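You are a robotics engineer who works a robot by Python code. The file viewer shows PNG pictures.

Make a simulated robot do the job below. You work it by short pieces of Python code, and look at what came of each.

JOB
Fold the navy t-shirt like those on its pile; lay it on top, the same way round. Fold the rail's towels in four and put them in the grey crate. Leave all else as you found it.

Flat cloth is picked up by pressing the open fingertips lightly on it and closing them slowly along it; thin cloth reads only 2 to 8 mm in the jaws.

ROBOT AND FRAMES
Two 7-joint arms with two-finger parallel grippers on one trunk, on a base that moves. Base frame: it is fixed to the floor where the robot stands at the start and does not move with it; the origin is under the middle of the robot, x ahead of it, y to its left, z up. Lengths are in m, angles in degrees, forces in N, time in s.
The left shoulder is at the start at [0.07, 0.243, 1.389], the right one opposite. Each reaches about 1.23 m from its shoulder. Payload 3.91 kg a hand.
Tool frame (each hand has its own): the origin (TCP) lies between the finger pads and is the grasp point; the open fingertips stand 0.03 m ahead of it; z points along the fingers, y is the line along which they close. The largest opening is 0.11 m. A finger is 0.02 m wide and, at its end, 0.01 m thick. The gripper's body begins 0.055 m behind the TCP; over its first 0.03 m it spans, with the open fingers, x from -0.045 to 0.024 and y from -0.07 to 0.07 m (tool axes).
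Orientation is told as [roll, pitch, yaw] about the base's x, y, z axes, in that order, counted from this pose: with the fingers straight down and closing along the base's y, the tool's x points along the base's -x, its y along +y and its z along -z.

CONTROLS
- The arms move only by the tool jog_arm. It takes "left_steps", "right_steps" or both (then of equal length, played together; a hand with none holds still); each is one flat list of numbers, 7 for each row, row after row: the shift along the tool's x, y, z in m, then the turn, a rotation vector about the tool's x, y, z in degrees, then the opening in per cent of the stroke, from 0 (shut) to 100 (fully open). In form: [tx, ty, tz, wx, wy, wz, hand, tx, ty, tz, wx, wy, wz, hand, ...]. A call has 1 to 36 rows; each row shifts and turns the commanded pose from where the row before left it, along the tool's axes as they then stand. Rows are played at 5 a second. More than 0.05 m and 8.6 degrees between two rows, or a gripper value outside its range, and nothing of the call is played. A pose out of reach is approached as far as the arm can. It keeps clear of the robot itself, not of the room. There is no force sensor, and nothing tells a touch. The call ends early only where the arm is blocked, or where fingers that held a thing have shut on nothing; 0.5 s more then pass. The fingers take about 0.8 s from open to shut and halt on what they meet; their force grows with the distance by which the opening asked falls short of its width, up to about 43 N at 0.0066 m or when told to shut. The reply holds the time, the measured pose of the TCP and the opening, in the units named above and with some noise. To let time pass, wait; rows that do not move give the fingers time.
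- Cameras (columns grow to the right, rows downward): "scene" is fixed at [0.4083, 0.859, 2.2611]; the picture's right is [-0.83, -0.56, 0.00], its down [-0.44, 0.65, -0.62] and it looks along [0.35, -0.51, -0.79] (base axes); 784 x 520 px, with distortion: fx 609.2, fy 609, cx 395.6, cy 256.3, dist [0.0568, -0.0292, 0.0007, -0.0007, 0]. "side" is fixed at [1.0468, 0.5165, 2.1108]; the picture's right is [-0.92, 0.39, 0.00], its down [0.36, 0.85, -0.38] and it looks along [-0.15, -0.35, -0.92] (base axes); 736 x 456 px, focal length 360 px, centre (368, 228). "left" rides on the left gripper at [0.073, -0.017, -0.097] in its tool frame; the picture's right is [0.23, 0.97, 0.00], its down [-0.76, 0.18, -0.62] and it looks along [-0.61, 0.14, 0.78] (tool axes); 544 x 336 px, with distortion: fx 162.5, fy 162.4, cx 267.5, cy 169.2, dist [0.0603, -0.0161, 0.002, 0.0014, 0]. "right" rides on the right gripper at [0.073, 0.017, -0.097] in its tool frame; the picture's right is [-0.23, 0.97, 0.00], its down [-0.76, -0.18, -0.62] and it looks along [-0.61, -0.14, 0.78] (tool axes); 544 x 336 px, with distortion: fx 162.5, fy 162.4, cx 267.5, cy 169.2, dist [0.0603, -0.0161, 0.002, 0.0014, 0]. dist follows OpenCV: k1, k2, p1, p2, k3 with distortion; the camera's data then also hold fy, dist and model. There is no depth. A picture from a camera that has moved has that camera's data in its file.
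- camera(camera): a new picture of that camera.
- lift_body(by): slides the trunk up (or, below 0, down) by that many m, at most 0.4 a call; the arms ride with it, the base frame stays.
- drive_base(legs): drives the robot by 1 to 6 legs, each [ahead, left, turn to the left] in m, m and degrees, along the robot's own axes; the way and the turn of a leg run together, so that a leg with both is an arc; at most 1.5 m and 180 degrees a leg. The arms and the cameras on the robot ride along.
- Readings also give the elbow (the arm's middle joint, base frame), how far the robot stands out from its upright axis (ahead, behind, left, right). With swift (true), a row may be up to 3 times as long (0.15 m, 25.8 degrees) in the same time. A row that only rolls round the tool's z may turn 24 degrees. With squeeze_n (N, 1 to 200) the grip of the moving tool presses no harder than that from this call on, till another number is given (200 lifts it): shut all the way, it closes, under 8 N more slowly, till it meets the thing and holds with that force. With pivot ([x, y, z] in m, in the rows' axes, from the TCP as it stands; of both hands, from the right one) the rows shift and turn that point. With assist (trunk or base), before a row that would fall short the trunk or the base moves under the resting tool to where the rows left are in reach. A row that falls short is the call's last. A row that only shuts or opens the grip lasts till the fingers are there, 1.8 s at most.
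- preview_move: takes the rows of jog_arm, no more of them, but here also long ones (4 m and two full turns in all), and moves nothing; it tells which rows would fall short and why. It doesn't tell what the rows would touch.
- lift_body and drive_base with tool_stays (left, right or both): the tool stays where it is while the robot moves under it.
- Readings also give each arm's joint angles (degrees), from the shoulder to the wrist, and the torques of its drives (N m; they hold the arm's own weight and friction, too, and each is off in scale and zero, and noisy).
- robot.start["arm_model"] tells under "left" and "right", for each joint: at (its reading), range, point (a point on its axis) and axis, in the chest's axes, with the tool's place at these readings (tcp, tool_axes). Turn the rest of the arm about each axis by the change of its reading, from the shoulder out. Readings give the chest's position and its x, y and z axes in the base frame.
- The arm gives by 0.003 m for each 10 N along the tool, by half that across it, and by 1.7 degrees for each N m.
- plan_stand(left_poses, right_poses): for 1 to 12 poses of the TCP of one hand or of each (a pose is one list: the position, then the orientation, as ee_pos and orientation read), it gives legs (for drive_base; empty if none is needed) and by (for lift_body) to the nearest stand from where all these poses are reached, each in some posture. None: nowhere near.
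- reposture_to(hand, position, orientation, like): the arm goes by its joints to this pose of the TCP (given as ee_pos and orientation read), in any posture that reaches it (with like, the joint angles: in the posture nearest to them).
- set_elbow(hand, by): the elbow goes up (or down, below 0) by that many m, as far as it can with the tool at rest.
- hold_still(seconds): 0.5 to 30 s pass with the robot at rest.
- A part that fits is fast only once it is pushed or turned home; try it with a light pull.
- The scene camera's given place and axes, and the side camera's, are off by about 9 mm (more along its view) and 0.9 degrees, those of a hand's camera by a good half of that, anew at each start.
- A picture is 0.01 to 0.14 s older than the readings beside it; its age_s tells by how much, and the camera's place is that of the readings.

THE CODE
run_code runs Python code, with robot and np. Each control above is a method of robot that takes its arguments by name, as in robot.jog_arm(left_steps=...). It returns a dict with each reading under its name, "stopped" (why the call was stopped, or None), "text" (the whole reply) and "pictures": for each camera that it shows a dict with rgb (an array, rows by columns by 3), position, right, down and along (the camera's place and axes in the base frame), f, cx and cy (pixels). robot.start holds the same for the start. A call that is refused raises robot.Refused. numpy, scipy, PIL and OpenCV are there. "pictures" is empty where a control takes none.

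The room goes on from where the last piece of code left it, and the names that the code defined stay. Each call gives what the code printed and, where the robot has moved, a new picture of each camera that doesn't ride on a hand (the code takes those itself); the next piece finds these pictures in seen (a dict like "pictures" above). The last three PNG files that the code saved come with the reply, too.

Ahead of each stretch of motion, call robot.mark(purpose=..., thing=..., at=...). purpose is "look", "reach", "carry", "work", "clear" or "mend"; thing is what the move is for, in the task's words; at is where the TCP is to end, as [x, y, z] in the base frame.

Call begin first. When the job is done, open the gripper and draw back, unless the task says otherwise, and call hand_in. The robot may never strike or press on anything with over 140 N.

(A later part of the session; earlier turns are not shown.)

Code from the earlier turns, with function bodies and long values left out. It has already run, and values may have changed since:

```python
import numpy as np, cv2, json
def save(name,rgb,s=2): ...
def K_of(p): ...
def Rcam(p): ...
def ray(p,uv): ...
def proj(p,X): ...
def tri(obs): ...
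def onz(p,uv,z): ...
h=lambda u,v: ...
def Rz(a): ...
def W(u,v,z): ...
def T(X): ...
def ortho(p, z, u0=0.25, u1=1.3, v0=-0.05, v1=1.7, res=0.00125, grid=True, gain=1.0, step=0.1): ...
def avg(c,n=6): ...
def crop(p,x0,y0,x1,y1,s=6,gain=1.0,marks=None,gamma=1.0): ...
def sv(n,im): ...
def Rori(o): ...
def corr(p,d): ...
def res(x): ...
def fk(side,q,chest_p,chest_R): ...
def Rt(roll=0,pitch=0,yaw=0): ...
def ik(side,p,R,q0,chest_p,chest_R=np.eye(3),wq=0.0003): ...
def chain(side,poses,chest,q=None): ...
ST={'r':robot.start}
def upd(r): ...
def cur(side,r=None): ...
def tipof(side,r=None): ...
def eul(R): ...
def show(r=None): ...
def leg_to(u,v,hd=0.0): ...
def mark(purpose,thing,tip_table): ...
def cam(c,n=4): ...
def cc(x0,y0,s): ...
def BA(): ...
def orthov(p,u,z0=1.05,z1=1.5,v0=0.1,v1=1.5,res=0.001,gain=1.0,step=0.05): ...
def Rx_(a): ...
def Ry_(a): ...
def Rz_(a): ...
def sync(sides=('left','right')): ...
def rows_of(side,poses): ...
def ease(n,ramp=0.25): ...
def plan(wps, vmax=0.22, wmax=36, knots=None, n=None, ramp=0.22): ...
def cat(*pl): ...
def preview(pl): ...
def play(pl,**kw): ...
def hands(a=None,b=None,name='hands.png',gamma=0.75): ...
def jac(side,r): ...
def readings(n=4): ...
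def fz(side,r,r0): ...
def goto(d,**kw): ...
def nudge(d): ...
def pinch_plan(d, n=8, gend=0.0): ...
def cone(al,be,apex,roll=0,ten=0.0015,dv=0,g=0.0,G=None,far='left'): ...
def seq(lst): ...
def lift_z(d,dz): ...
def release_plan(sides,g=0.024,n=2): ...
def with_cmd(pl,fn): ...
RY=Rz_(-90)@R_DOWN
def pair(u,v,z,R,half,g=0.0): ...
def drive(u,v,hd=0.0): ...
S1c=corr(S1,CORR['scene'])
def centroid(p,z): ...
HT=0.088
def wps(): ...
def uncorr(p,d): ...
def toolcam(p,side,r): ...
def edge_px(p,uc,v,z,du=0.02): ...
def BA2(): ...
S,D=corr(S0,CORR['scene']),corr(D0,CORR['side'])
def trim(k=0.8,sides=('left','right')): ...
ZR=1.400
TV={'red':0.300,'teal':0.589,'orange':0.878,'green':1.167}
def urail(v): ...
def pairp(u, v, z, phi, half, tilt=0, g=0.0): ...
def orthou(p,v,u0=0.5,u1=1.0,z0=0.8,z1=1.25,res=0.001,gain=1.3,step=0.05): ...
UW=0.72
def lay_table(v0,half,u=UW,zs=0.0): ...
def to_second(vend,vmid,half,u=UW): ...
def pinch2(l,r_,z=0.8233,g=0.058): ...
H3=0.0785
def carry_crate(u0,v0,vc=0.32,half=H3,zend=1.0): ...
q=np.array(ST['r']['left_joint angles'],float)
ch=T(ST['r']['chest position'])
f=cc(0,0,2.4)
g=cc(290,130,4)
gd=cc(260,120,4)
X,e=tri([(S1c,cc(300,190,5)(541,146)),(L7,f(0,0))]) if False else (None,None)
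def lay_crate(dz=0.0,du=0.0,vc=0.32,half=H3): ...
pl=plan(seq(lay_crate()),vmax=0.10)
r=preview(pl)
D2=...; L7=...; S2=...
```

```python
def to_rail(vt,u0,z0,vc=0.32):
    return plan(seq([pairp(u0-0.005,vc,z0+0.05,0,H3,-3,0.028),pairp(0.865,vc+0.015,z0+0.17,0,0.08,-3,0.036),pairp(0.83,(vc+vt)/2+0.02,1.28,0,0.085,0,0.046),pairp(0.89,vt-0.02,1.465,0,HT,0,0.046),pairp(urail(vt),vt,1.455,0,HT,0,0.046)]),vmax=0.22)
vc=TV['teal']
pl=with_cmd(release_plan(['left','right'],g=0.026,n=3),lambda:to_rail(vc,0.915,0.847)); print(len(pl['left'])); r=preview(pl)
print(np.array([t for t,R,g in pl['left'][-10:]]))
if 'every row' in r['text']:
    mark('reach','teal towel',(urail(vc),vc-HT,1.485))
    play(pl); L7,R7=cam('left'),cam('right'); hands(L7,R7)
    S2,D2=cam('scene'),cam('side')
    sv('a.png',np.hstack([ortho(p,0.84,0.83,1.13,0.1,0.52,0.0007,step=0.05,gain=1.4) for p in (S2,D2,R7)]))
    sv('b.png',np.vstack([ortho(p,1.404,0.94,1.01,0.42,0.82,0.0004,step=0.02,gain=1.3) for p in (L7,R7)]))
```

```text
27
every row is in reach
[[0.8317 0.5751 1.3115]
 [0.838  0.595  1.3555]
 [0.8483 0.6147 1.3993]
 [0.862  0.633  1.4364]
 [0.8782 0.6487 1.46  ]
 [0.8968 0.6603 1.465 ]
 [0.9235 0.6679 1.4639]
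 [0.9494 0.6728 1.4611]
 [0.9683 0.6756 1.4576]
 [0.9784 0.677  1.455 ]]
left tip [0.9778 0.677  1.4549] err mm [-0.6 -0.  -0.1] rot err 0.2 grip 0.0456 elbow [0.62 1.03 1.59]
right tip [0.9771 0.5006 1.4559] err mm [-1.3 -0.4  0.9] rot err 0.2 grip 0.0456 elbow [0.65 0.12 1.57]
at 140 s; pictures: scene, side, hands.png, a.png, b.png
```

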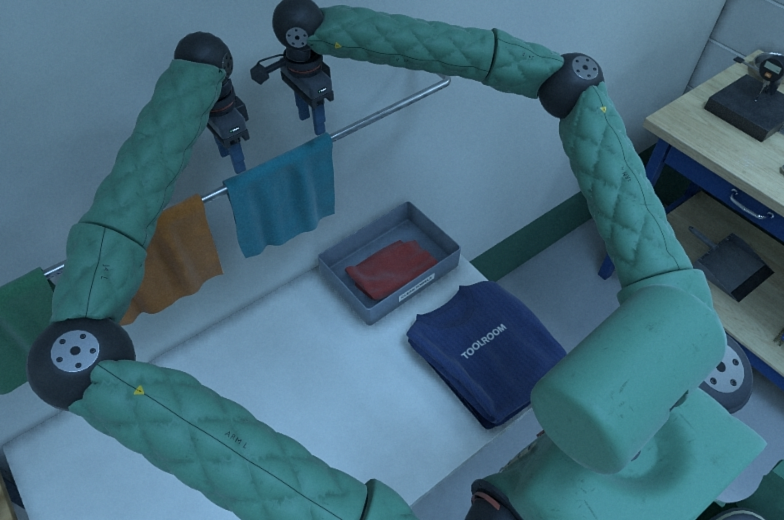

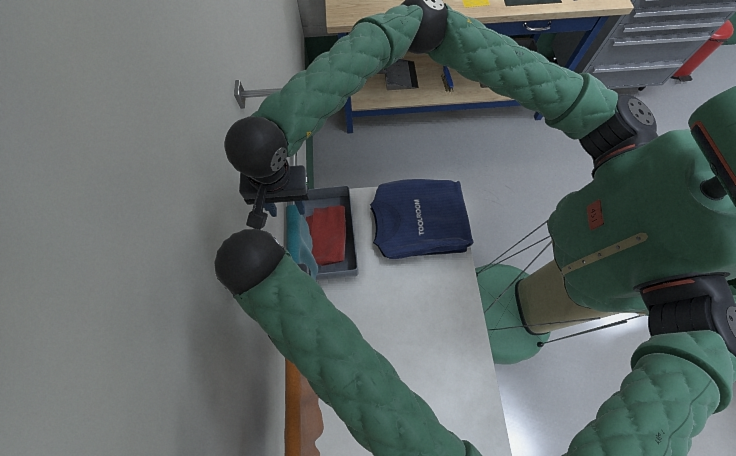

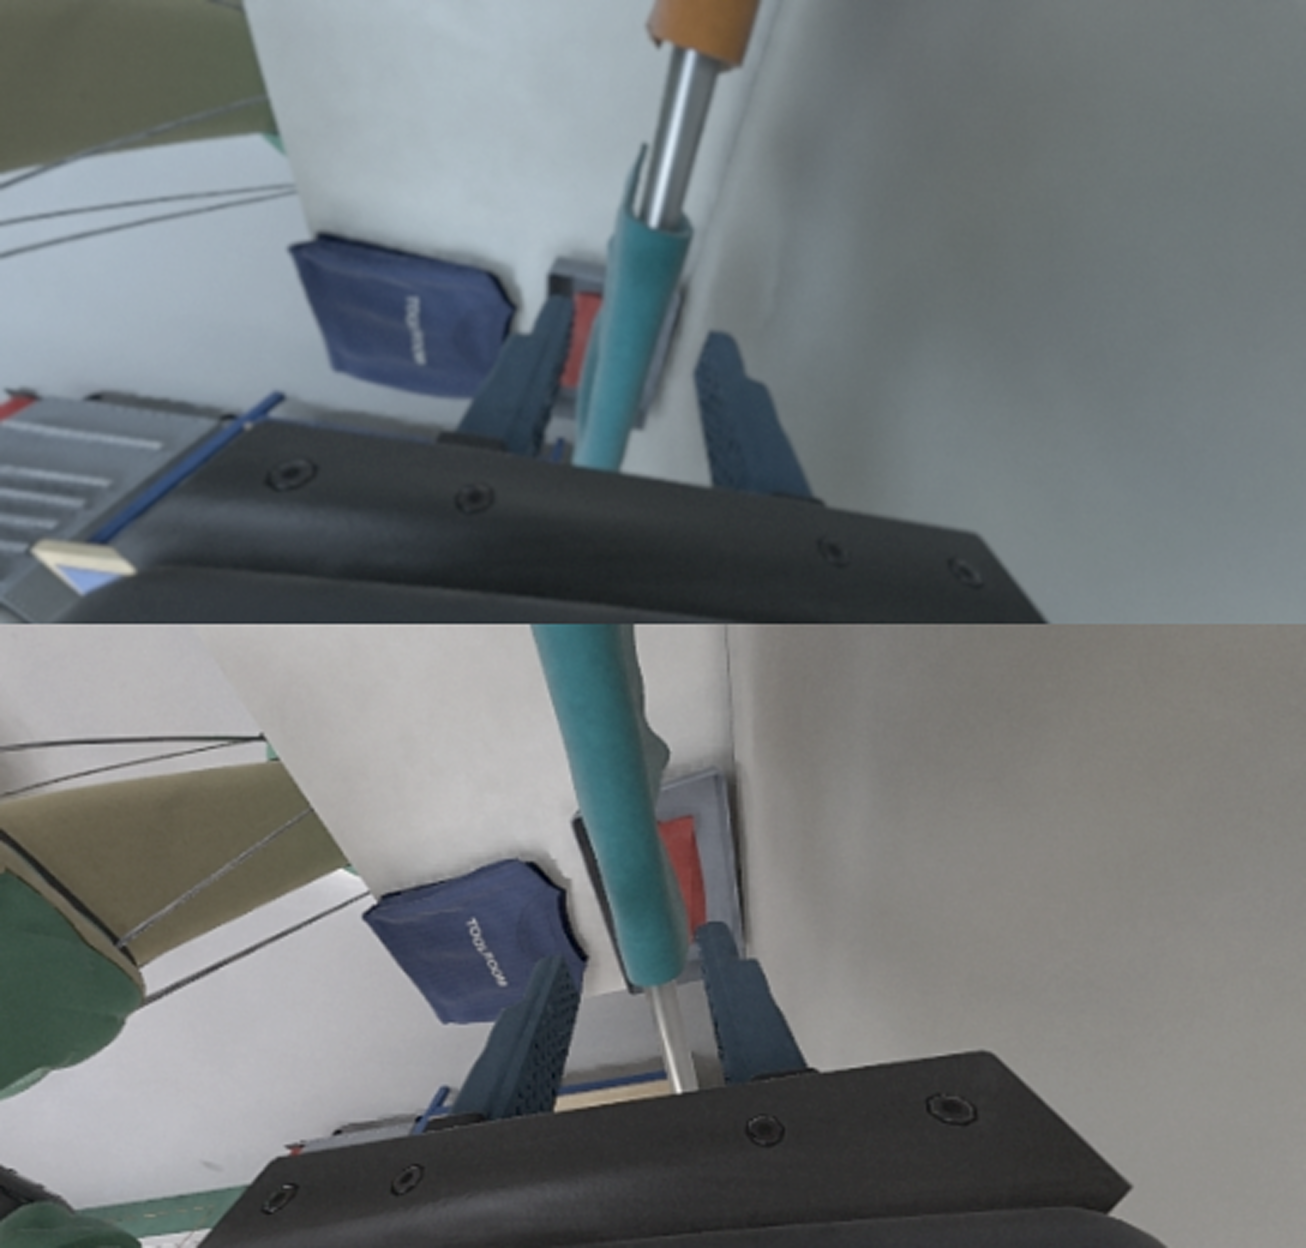

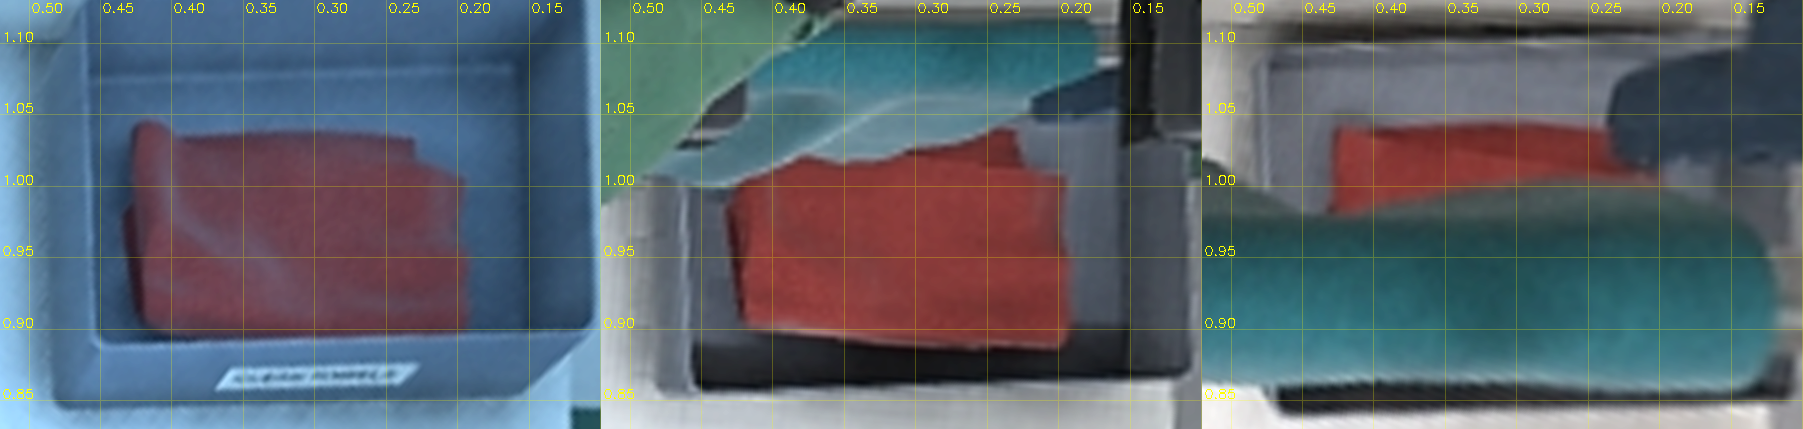

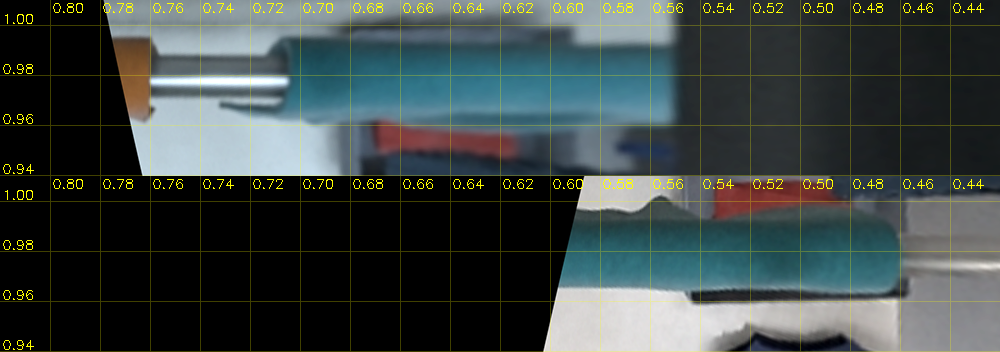

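```python
def rail_pinch(vc,du=0.0):
    u=urail(vc)+du
    p1=plan(seq([pair(u,vc,ZR-0.005,RY,HT,0.046)]),vmax=0.08)
    pl=cat(p1,seq([pair(u,vc,ZR-0.005,RY,HT,0.0)]*2),seq([pair(u,vc,ZR+z,RY,HT,0.0) for z in [-0.002,0.001,0.004,0.0065,0.0085,0.010,0.0112,0.012,0.0125,0.0125]]))
    return pl
trim()
mark('reach','teal towel',(urail(vc),vc-HT,ZR+0.025))
r=play(rail_pinch(vc),squeeze_n=12); L7,R7=cam('left'),cam('right'); hands(L7,R7)
```

```text
left tip [0.9791 0.677  1.4137] err mm [ 0.7 -0.   1.2] rot err 0.2 grip 0.009 elbow [0.63 1.04 1.57]
right tip [0.9778 0.5018 1.4137] err mm [-0.6  0.8  1.2] rot err 0.4 grip 0.0082 elbow [0.65 0.12 1.55]
at 146 s; pictures: scene, side, hands.png
```

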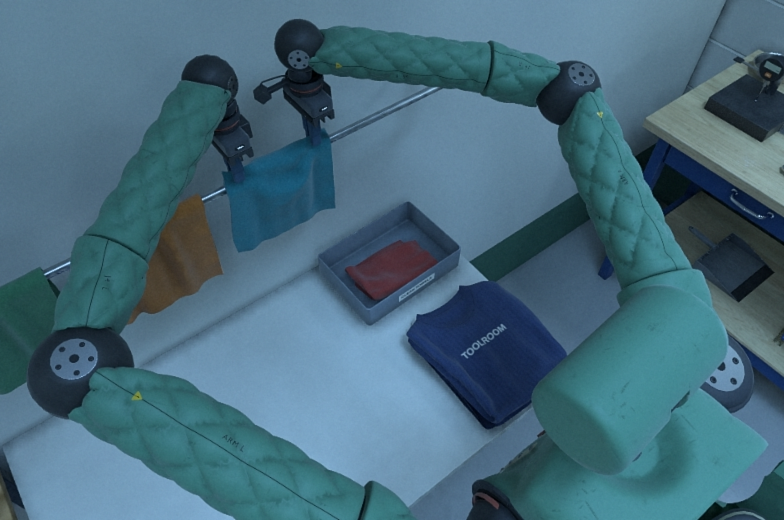

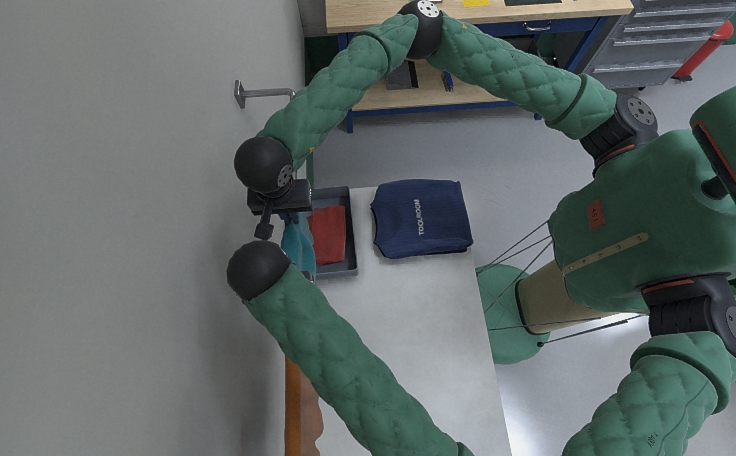

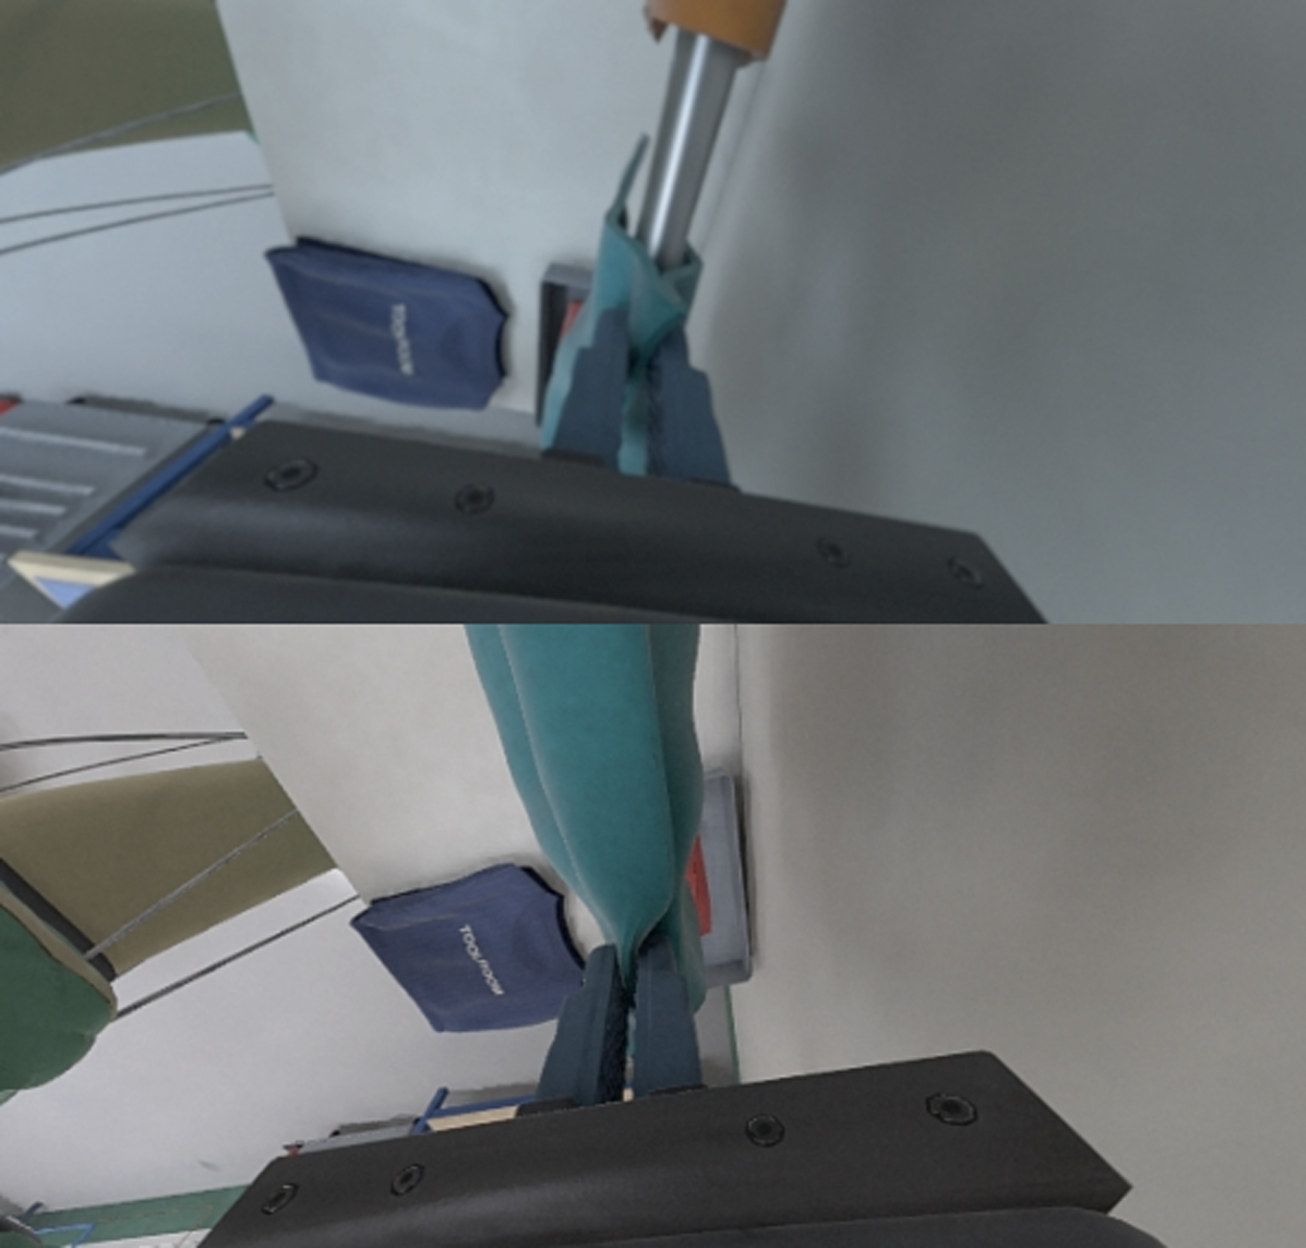

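```python
H2=HT+0.006
def liftoff(vc,vend=0.50,zend=1.085):
    u=urail(vc)
    p1=seq([pair(u,vc,ZR+z,RY,HT+dh,0.0) for z,dh in [(0.013,0),(0.0135,0),(0.0145,0),(0.017,0),(0.022,0.001),(0.03,0.002)]])
    return with_cmd(p1,lambda:plan(seq([pairp(0.97,vc,1.48,0,H2),pairp(0.90,vc,1.555,0,H2),pairp(0.79,vc-0.1*(vc-vend),1.54,3,H2),pairp(0.735,(vc+vend)/2,1.36,45,H2),pairp(UW,vend,zend,90,H2)]),vmax=0.21,ramp=0.18))
pl=liftoff(vc); print(len(pl['left'])); r=preview(pl)
if 'every row' in r['text']:
    mark('carry','teal towel',(UW+H2,0.50,1.115))
    play(pl,squeeze_n=200); L7,R7=cam('left'),cam('right'); hands(L7,R7)
    S2,D2=cam('scene'),cam('side')
    sv('a.png',np.hstack([crop(S2,320,230,480,410,5,1.3,gamma=0.7),crop(D2,330,200,470,380,5,1.2,gamma=0.7)]))
```

```text
30
every row is in reach
left tip [0.6262 0.5006 1.0853] err mm [0.2 0.6 0.3] rot err 0.2 grip 0.0047 elbow [0.68 0.94 1.54]
right tip [0.8149 0.5007 1.0853] err mm [0.9 0.7 0.3] rot err 0.3 grip 0.0047 elbow [0.64 0.04 1.4 ]
at 154 s; pictures: scene, side, hands.png, a.png
```

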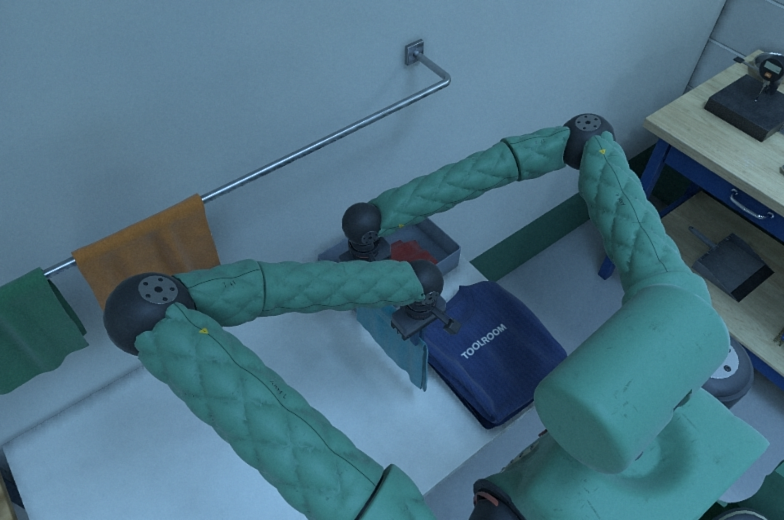

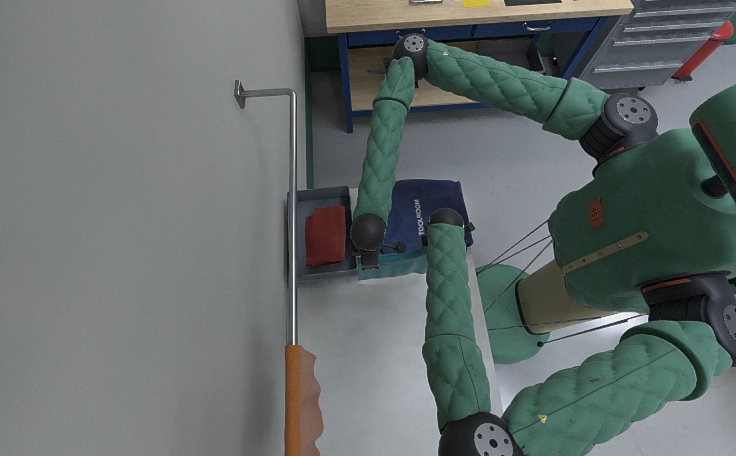

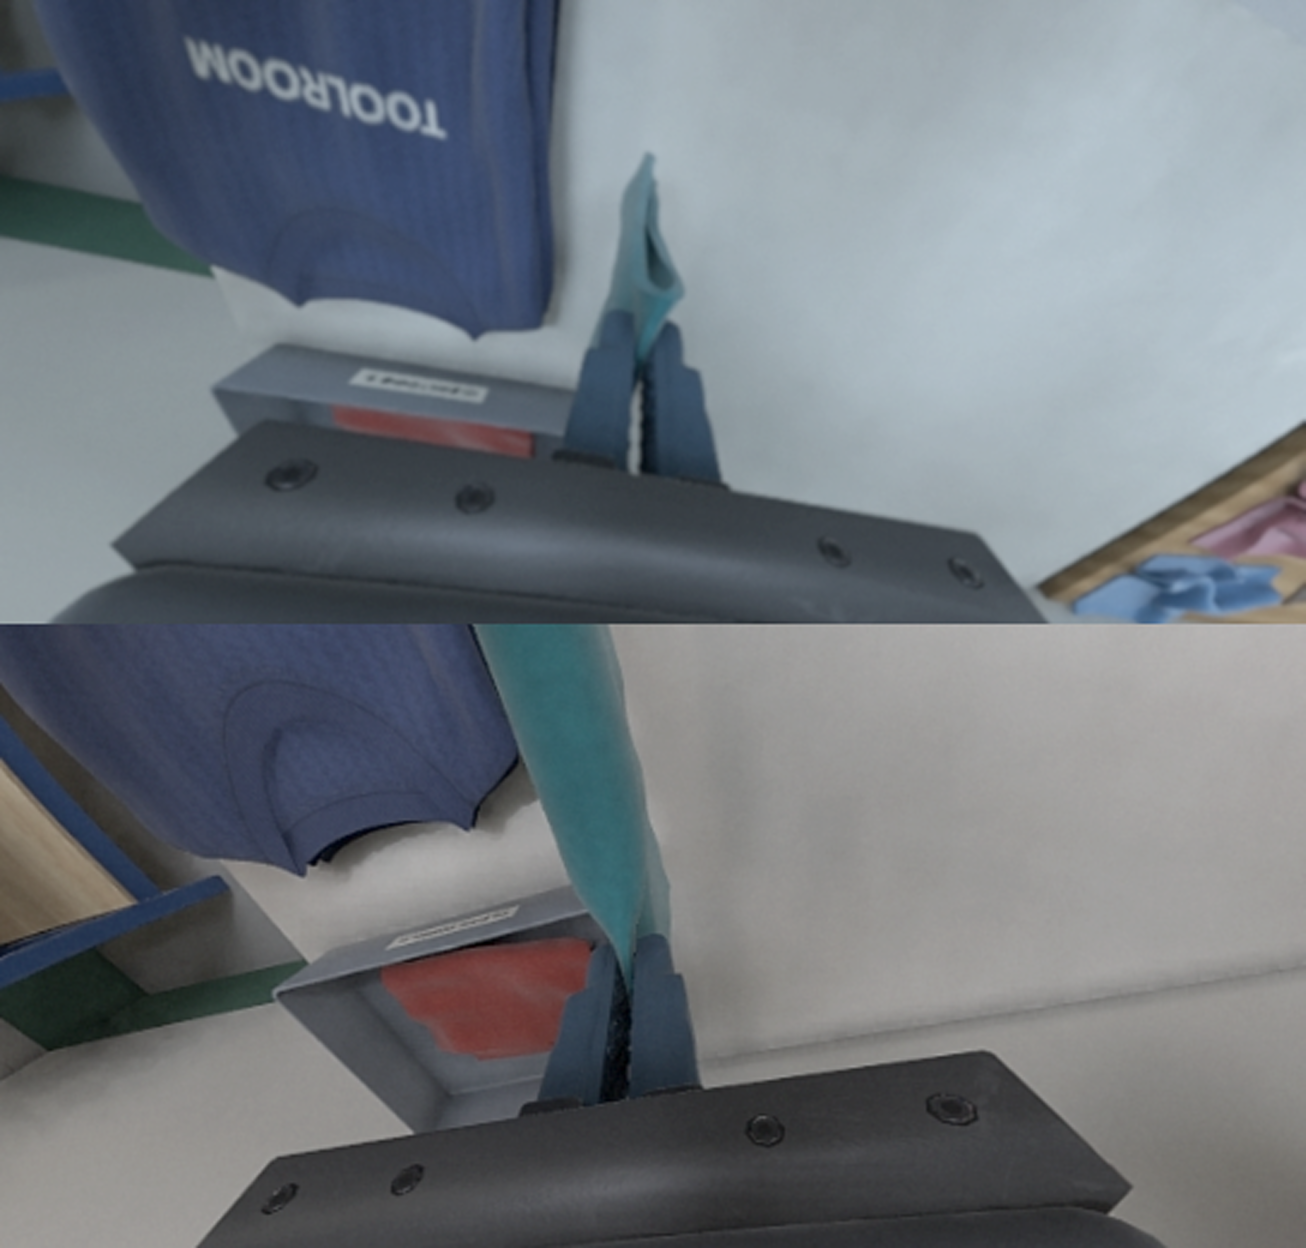

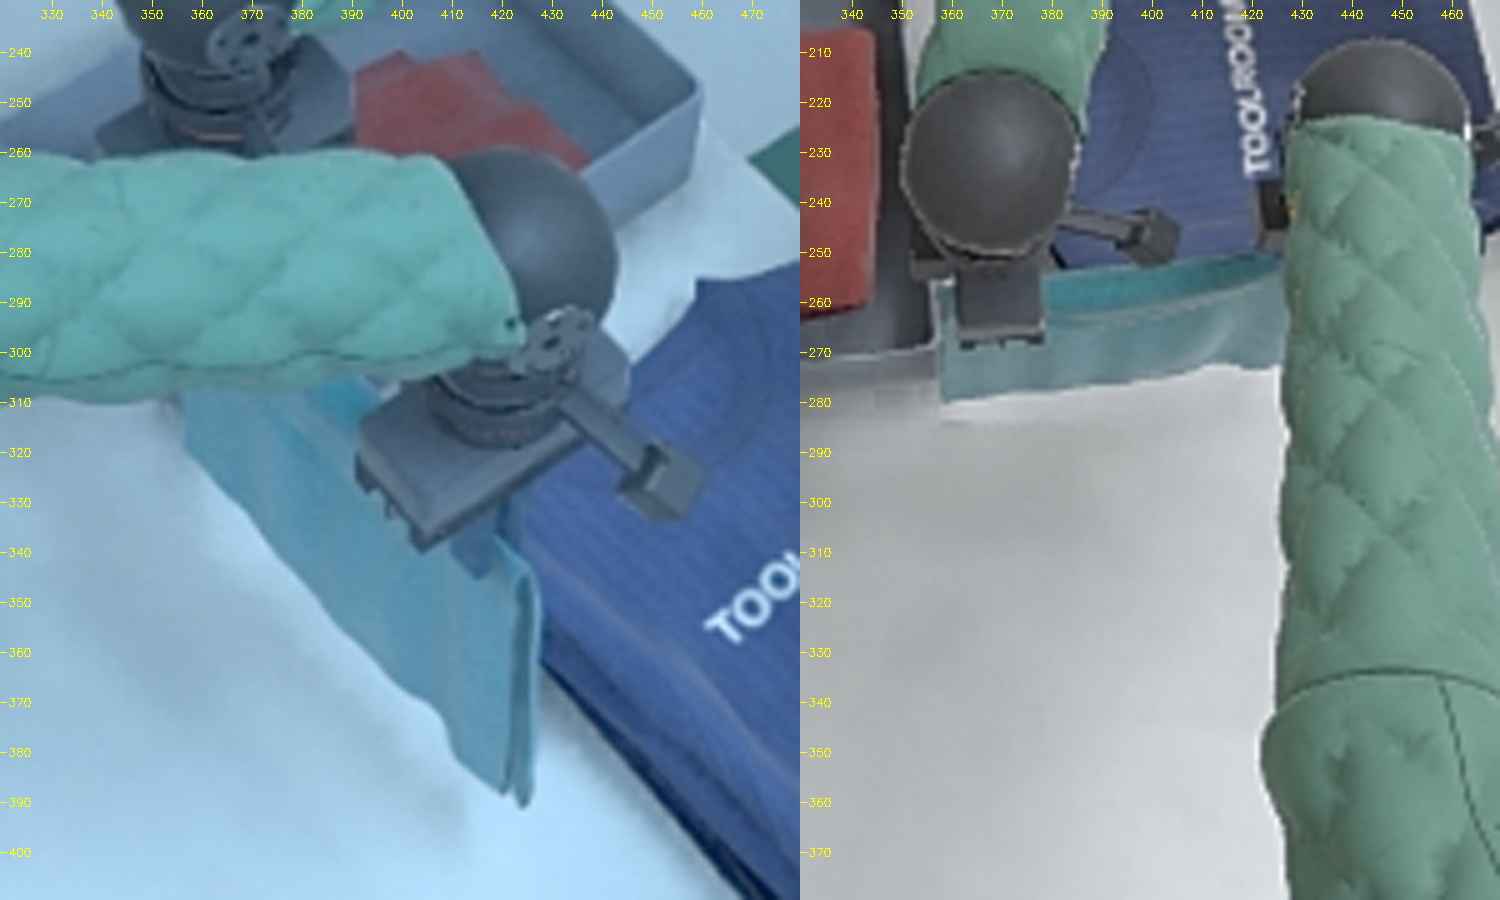

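```python
X,e=tri([(S2,(356.3,319)),(D2,(358,279.7))]); print('far bottom corner',T(X),e)
X,e=tri([(S2,(423.8,391)),(L7,f(651,152))]); print('near bottom corner',T(X),e)
def lay_table(v0,half,u=UW):
    path=[(v0+0.003,1.05,0),(v0+0.02,1.031,0),(v0+0.07,1.018,3),(v0+0.135,0.982,8),(v0+0.20,0.915,15),(v0+0.25,0.860,21),(v0+0.295,0.838,25)]
    return [pairp(u,v,z,90,half,t) for v,z,t in path]
def to_second(vend,vmid,half,u=UW):
    return plan(seq([pairp(u,vend+0.024,0.878,90,half,22,0.028),pairp(u,(vend+vmid)/2+0.01,0.90,48,half,8,0.05),pairp(u,vmid,0.862,0,0.08,0,0.068)]),vmax=0.18)
def table_stage(name,v0=0.50):
    p1=plan(seq(lay_table(v0,H2)),vmax=0.14)
    p1=with_cmd(p1,lambda:release_plan(['left','right'],g=0.026,n=3))
    pl=with_cmd(p1,lambda:to_second(v0+0.295,v0+0.20,H2)); r=preview(pl)
    if 'every row' not in r['text']: return
    mark('work',name,(UW+H2,v0+0.308,0.865)); play(p1)
    mark('reach',name,(UW,v0+0.12,0.892)); play({s:pl[s][len(p1[s]):] for s in pl})
    global L7,R7,S2,D2
    L7,R7=cam('left'),cam('right'); hands(L7,R7)
    S2,D2=cam('scene'),cam('side')
    sv('a.png',np.hstack([ortho(p,0.828,0.55,0.90,v0+0.04,v0+0.37,0.0007,step=0.05,gain=1.3) for p in (S2,D2,L7,R7)]))
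table_stage('teal towel')
```

```text
far bottom corner [0.8534 0.5128 0.8944] [0.0006, 0.0006]
near bottom corner [0.5886 0.4996 0.8911] [0.0005, 0.0005]
every row is in reach
left tip [0.6261 0.7956 0.8385] err mm [0.1 0.6 0.5] rot err 0.2 grip 0.0257 elbow [0.44 1.26 1.32]
right tip [0.8151 0.7951 0.8372] err mm [ 1.1  0.1 -0.8] rot err 0.3 grip 0.0257 elbow [0.68 0.44 1.25]
left tip [0.7201 0.7797 0.8618] err mm [ 0.1 -0.3 -0.2] rot err 0.2 grip 0.0686 elbow [0.57 1.17 1.36]
right tip [0.721  0.6205 0.8615] err mm [ 1.   0.5 -0.5] rot err 0.3 grip 0.0686 elbow [0.66 0.14 1.23]
at 163 s; pictures: scene, side, hands.png, a.png
```

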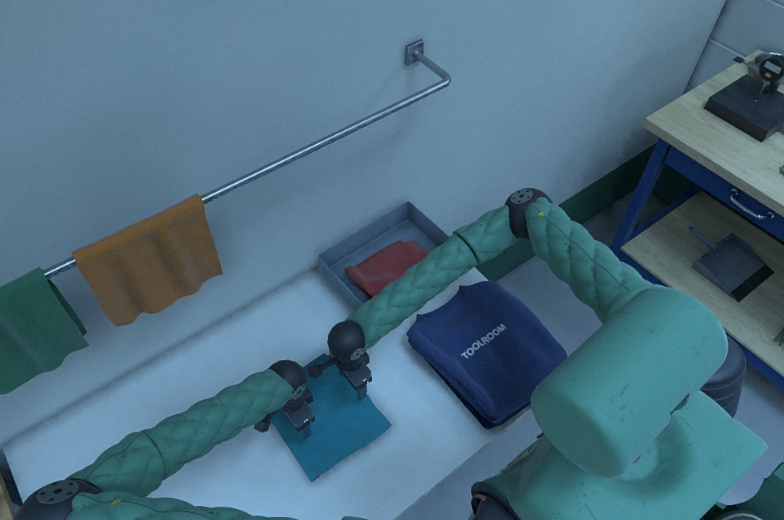

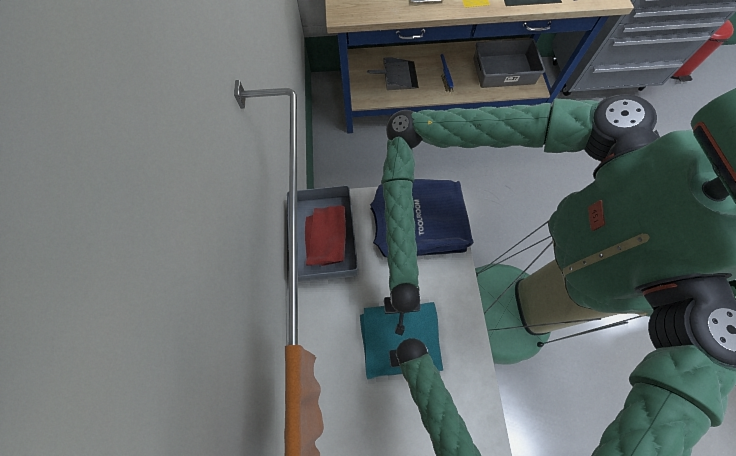

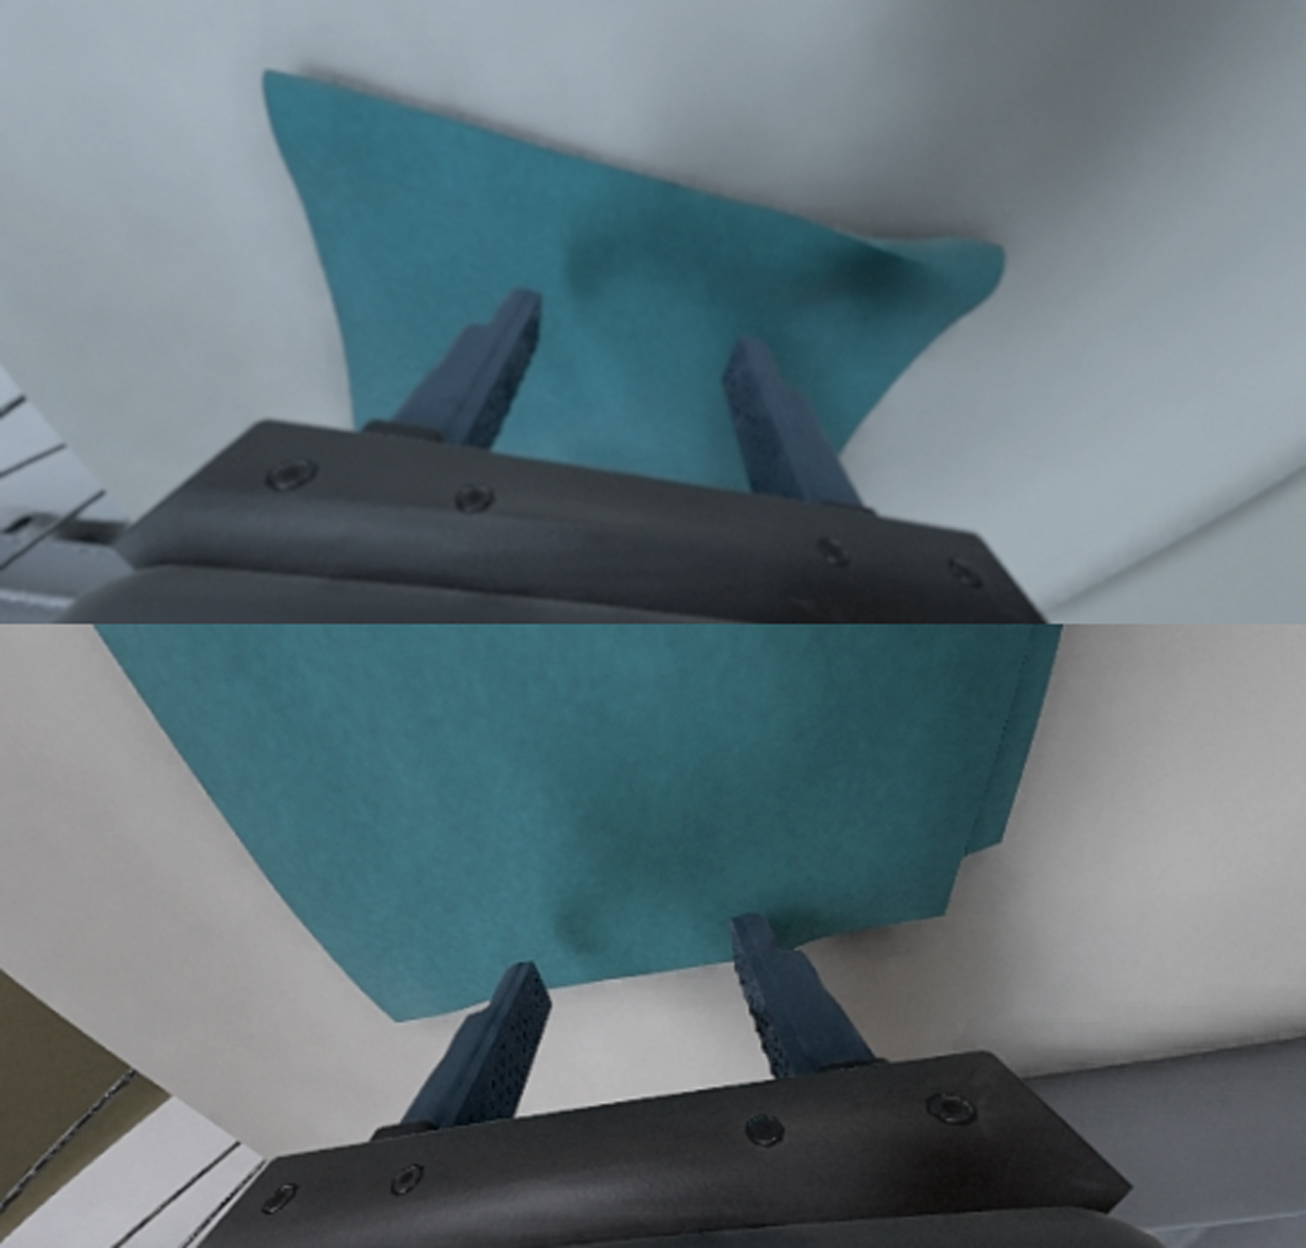

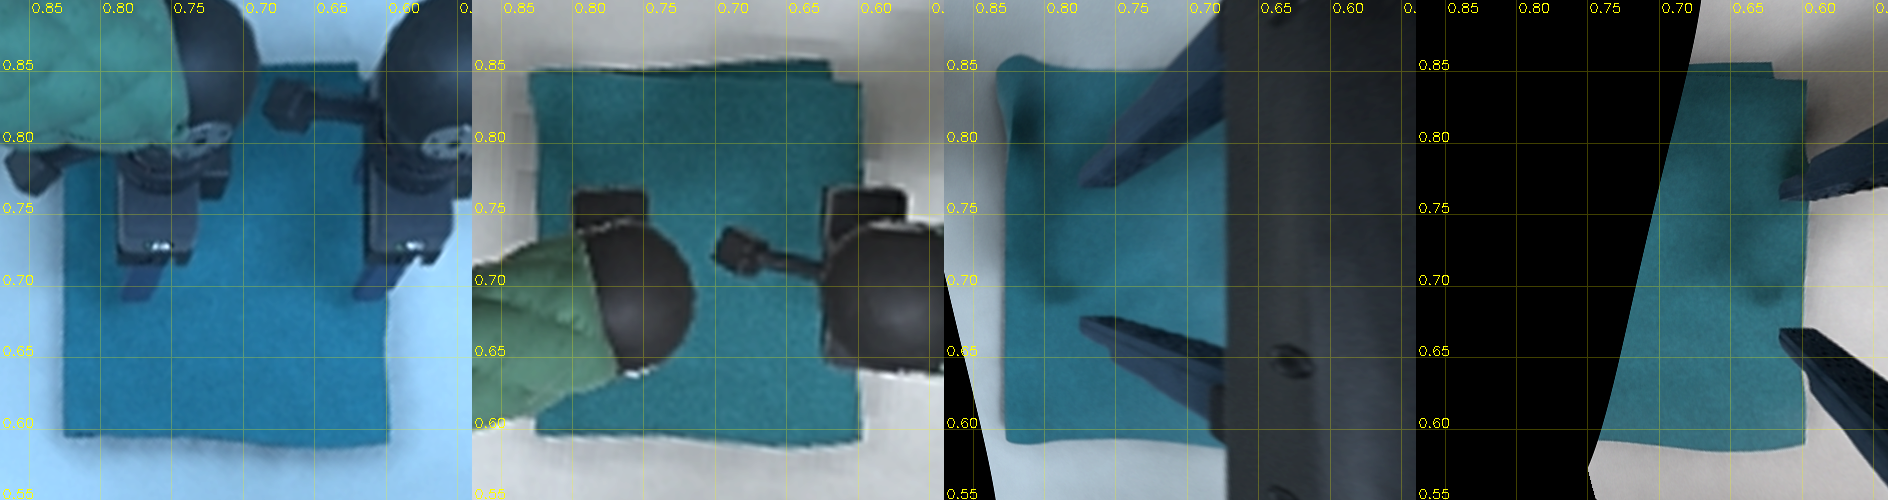

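```python
S2,D2=cam('scene',12),cam('side',12)
def enh(im,lo=2,hi=99):
    g=im[...,0].astype(float); a,b=np.percentile(g,[lo,hi]); return np.dstack([np.clip((g-a)/(b-a)*255,0,255).astype(np.uint8)]*3)
a=ortho(S2,0.838,0.85,1.10,0.15,0.48,0.0005,step=0.05,gain=1.5); b=ortho(D2,0.838,0.85,1.10,0.15,0.48,0.0005,step=0.05,gain=1.5)
sv('a.png',np.vstack([np.hstack([a,b]),np.hstack([enh(a),enh(b)])]))
```

```text
at 163 s; pictures: a.png
```

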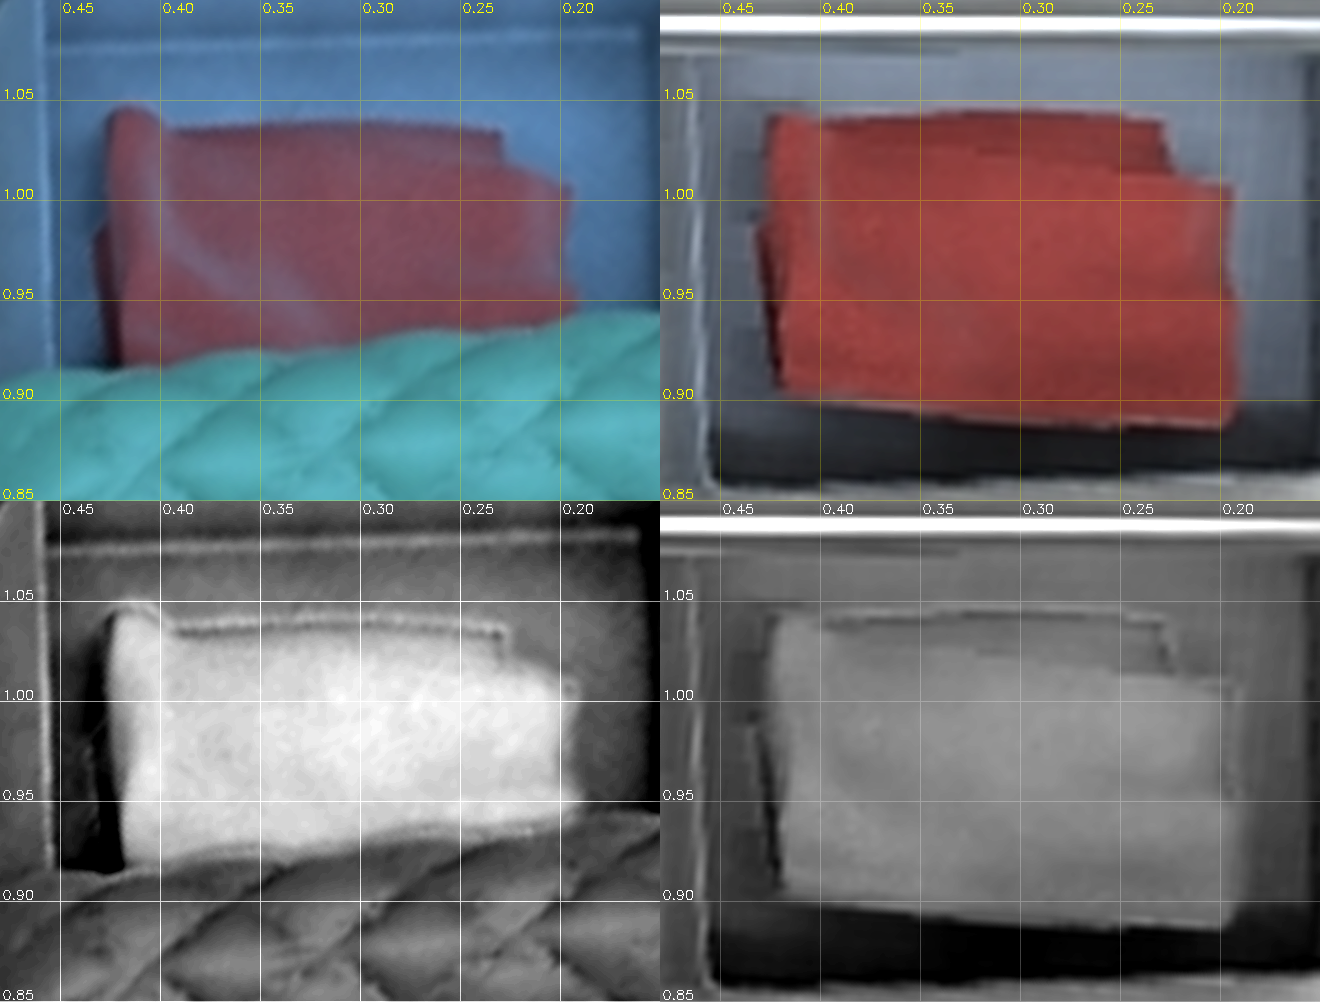

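```python
def bynear(uN,v,zN,th,g,gc=None):
    R=Ry_(th)@RY; return (np.array([uN,v,zN])+R[:,1]*g/2,R,g if gc is None else gc)
NL,NR=(0.982,0.412),(0.995,0.265)
w=seq([pairp(0.76,0.64,0.945,0,0.078,0,0.06),pairp(0.90,0.42,0.985,0,0.075,2,0.05),pairp(0.995,0.3385,0.94,0,0.0735,5,0.046)])
w['left'].append(bynear(*NL,0.872,6.5,0.048)); w['right'].append(bynear(*NR,0.868,6.5,0.038))
pl=plan(w,vmax=0.2); print(len(pl['left'])); r=preview(pl)
if 'every row' in r['text']:
    mark('mend','red towel',(1.01,0.265,0.895))
    play(pl); show(); L7,R7=cam('left'),cam('right'); hands(L7,R7,gamma=0.65)
    sv('a.png',np.hstack([ortho(p,0.834,0.85,1.10,0.15,0.48,0.0005,step=0.05,gain=1.5) for p in (L7,R7)]))
```

```text
19
every row is in reach
left tip [1.0058 0.4095 0.8692] err mm [-0.  -2.5 -0.1] rot err 0.1 grip 0.0491 elbow [0.71 0.76 1.28]
right tip [1.0143 0.2655 0.8661] err mm [0.4 0.5 0.2] rot err 0.3 grip 0.0374 elbow [0.62 0.03 1.27]
left tip [1.0058 0.4095 0.8692] eul [ -6.5   0.1 -90. ] grip 0.0491 q [80.0, 0.1, -109.9, 51.4, 99.4, -71.8, -39.0] tq [60.43, -2.32, 13.68, -2.62, 0.18, 0.08, -0.04] elbow [0.71 0.76 1.28]
right tip [1.0143 0.2655 0.8661] eul [ -6.2   0.  -90. ] grip 0.0374 q [75.4, 34.9, -97.8, 68.5, -92.5, 75.3, -56.0] tq [50.44, -1.24, 16.24, 0.72, -0.13, 0.1, 0.63] elbow [0.62 0.03 1.27]
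t 168.3 base [0.102  0.5579] -0.3000000000000007 chest [0.1212 0.5515 1.3878]
at 168 s; pictures: scene, side, hands.png, a.png
```

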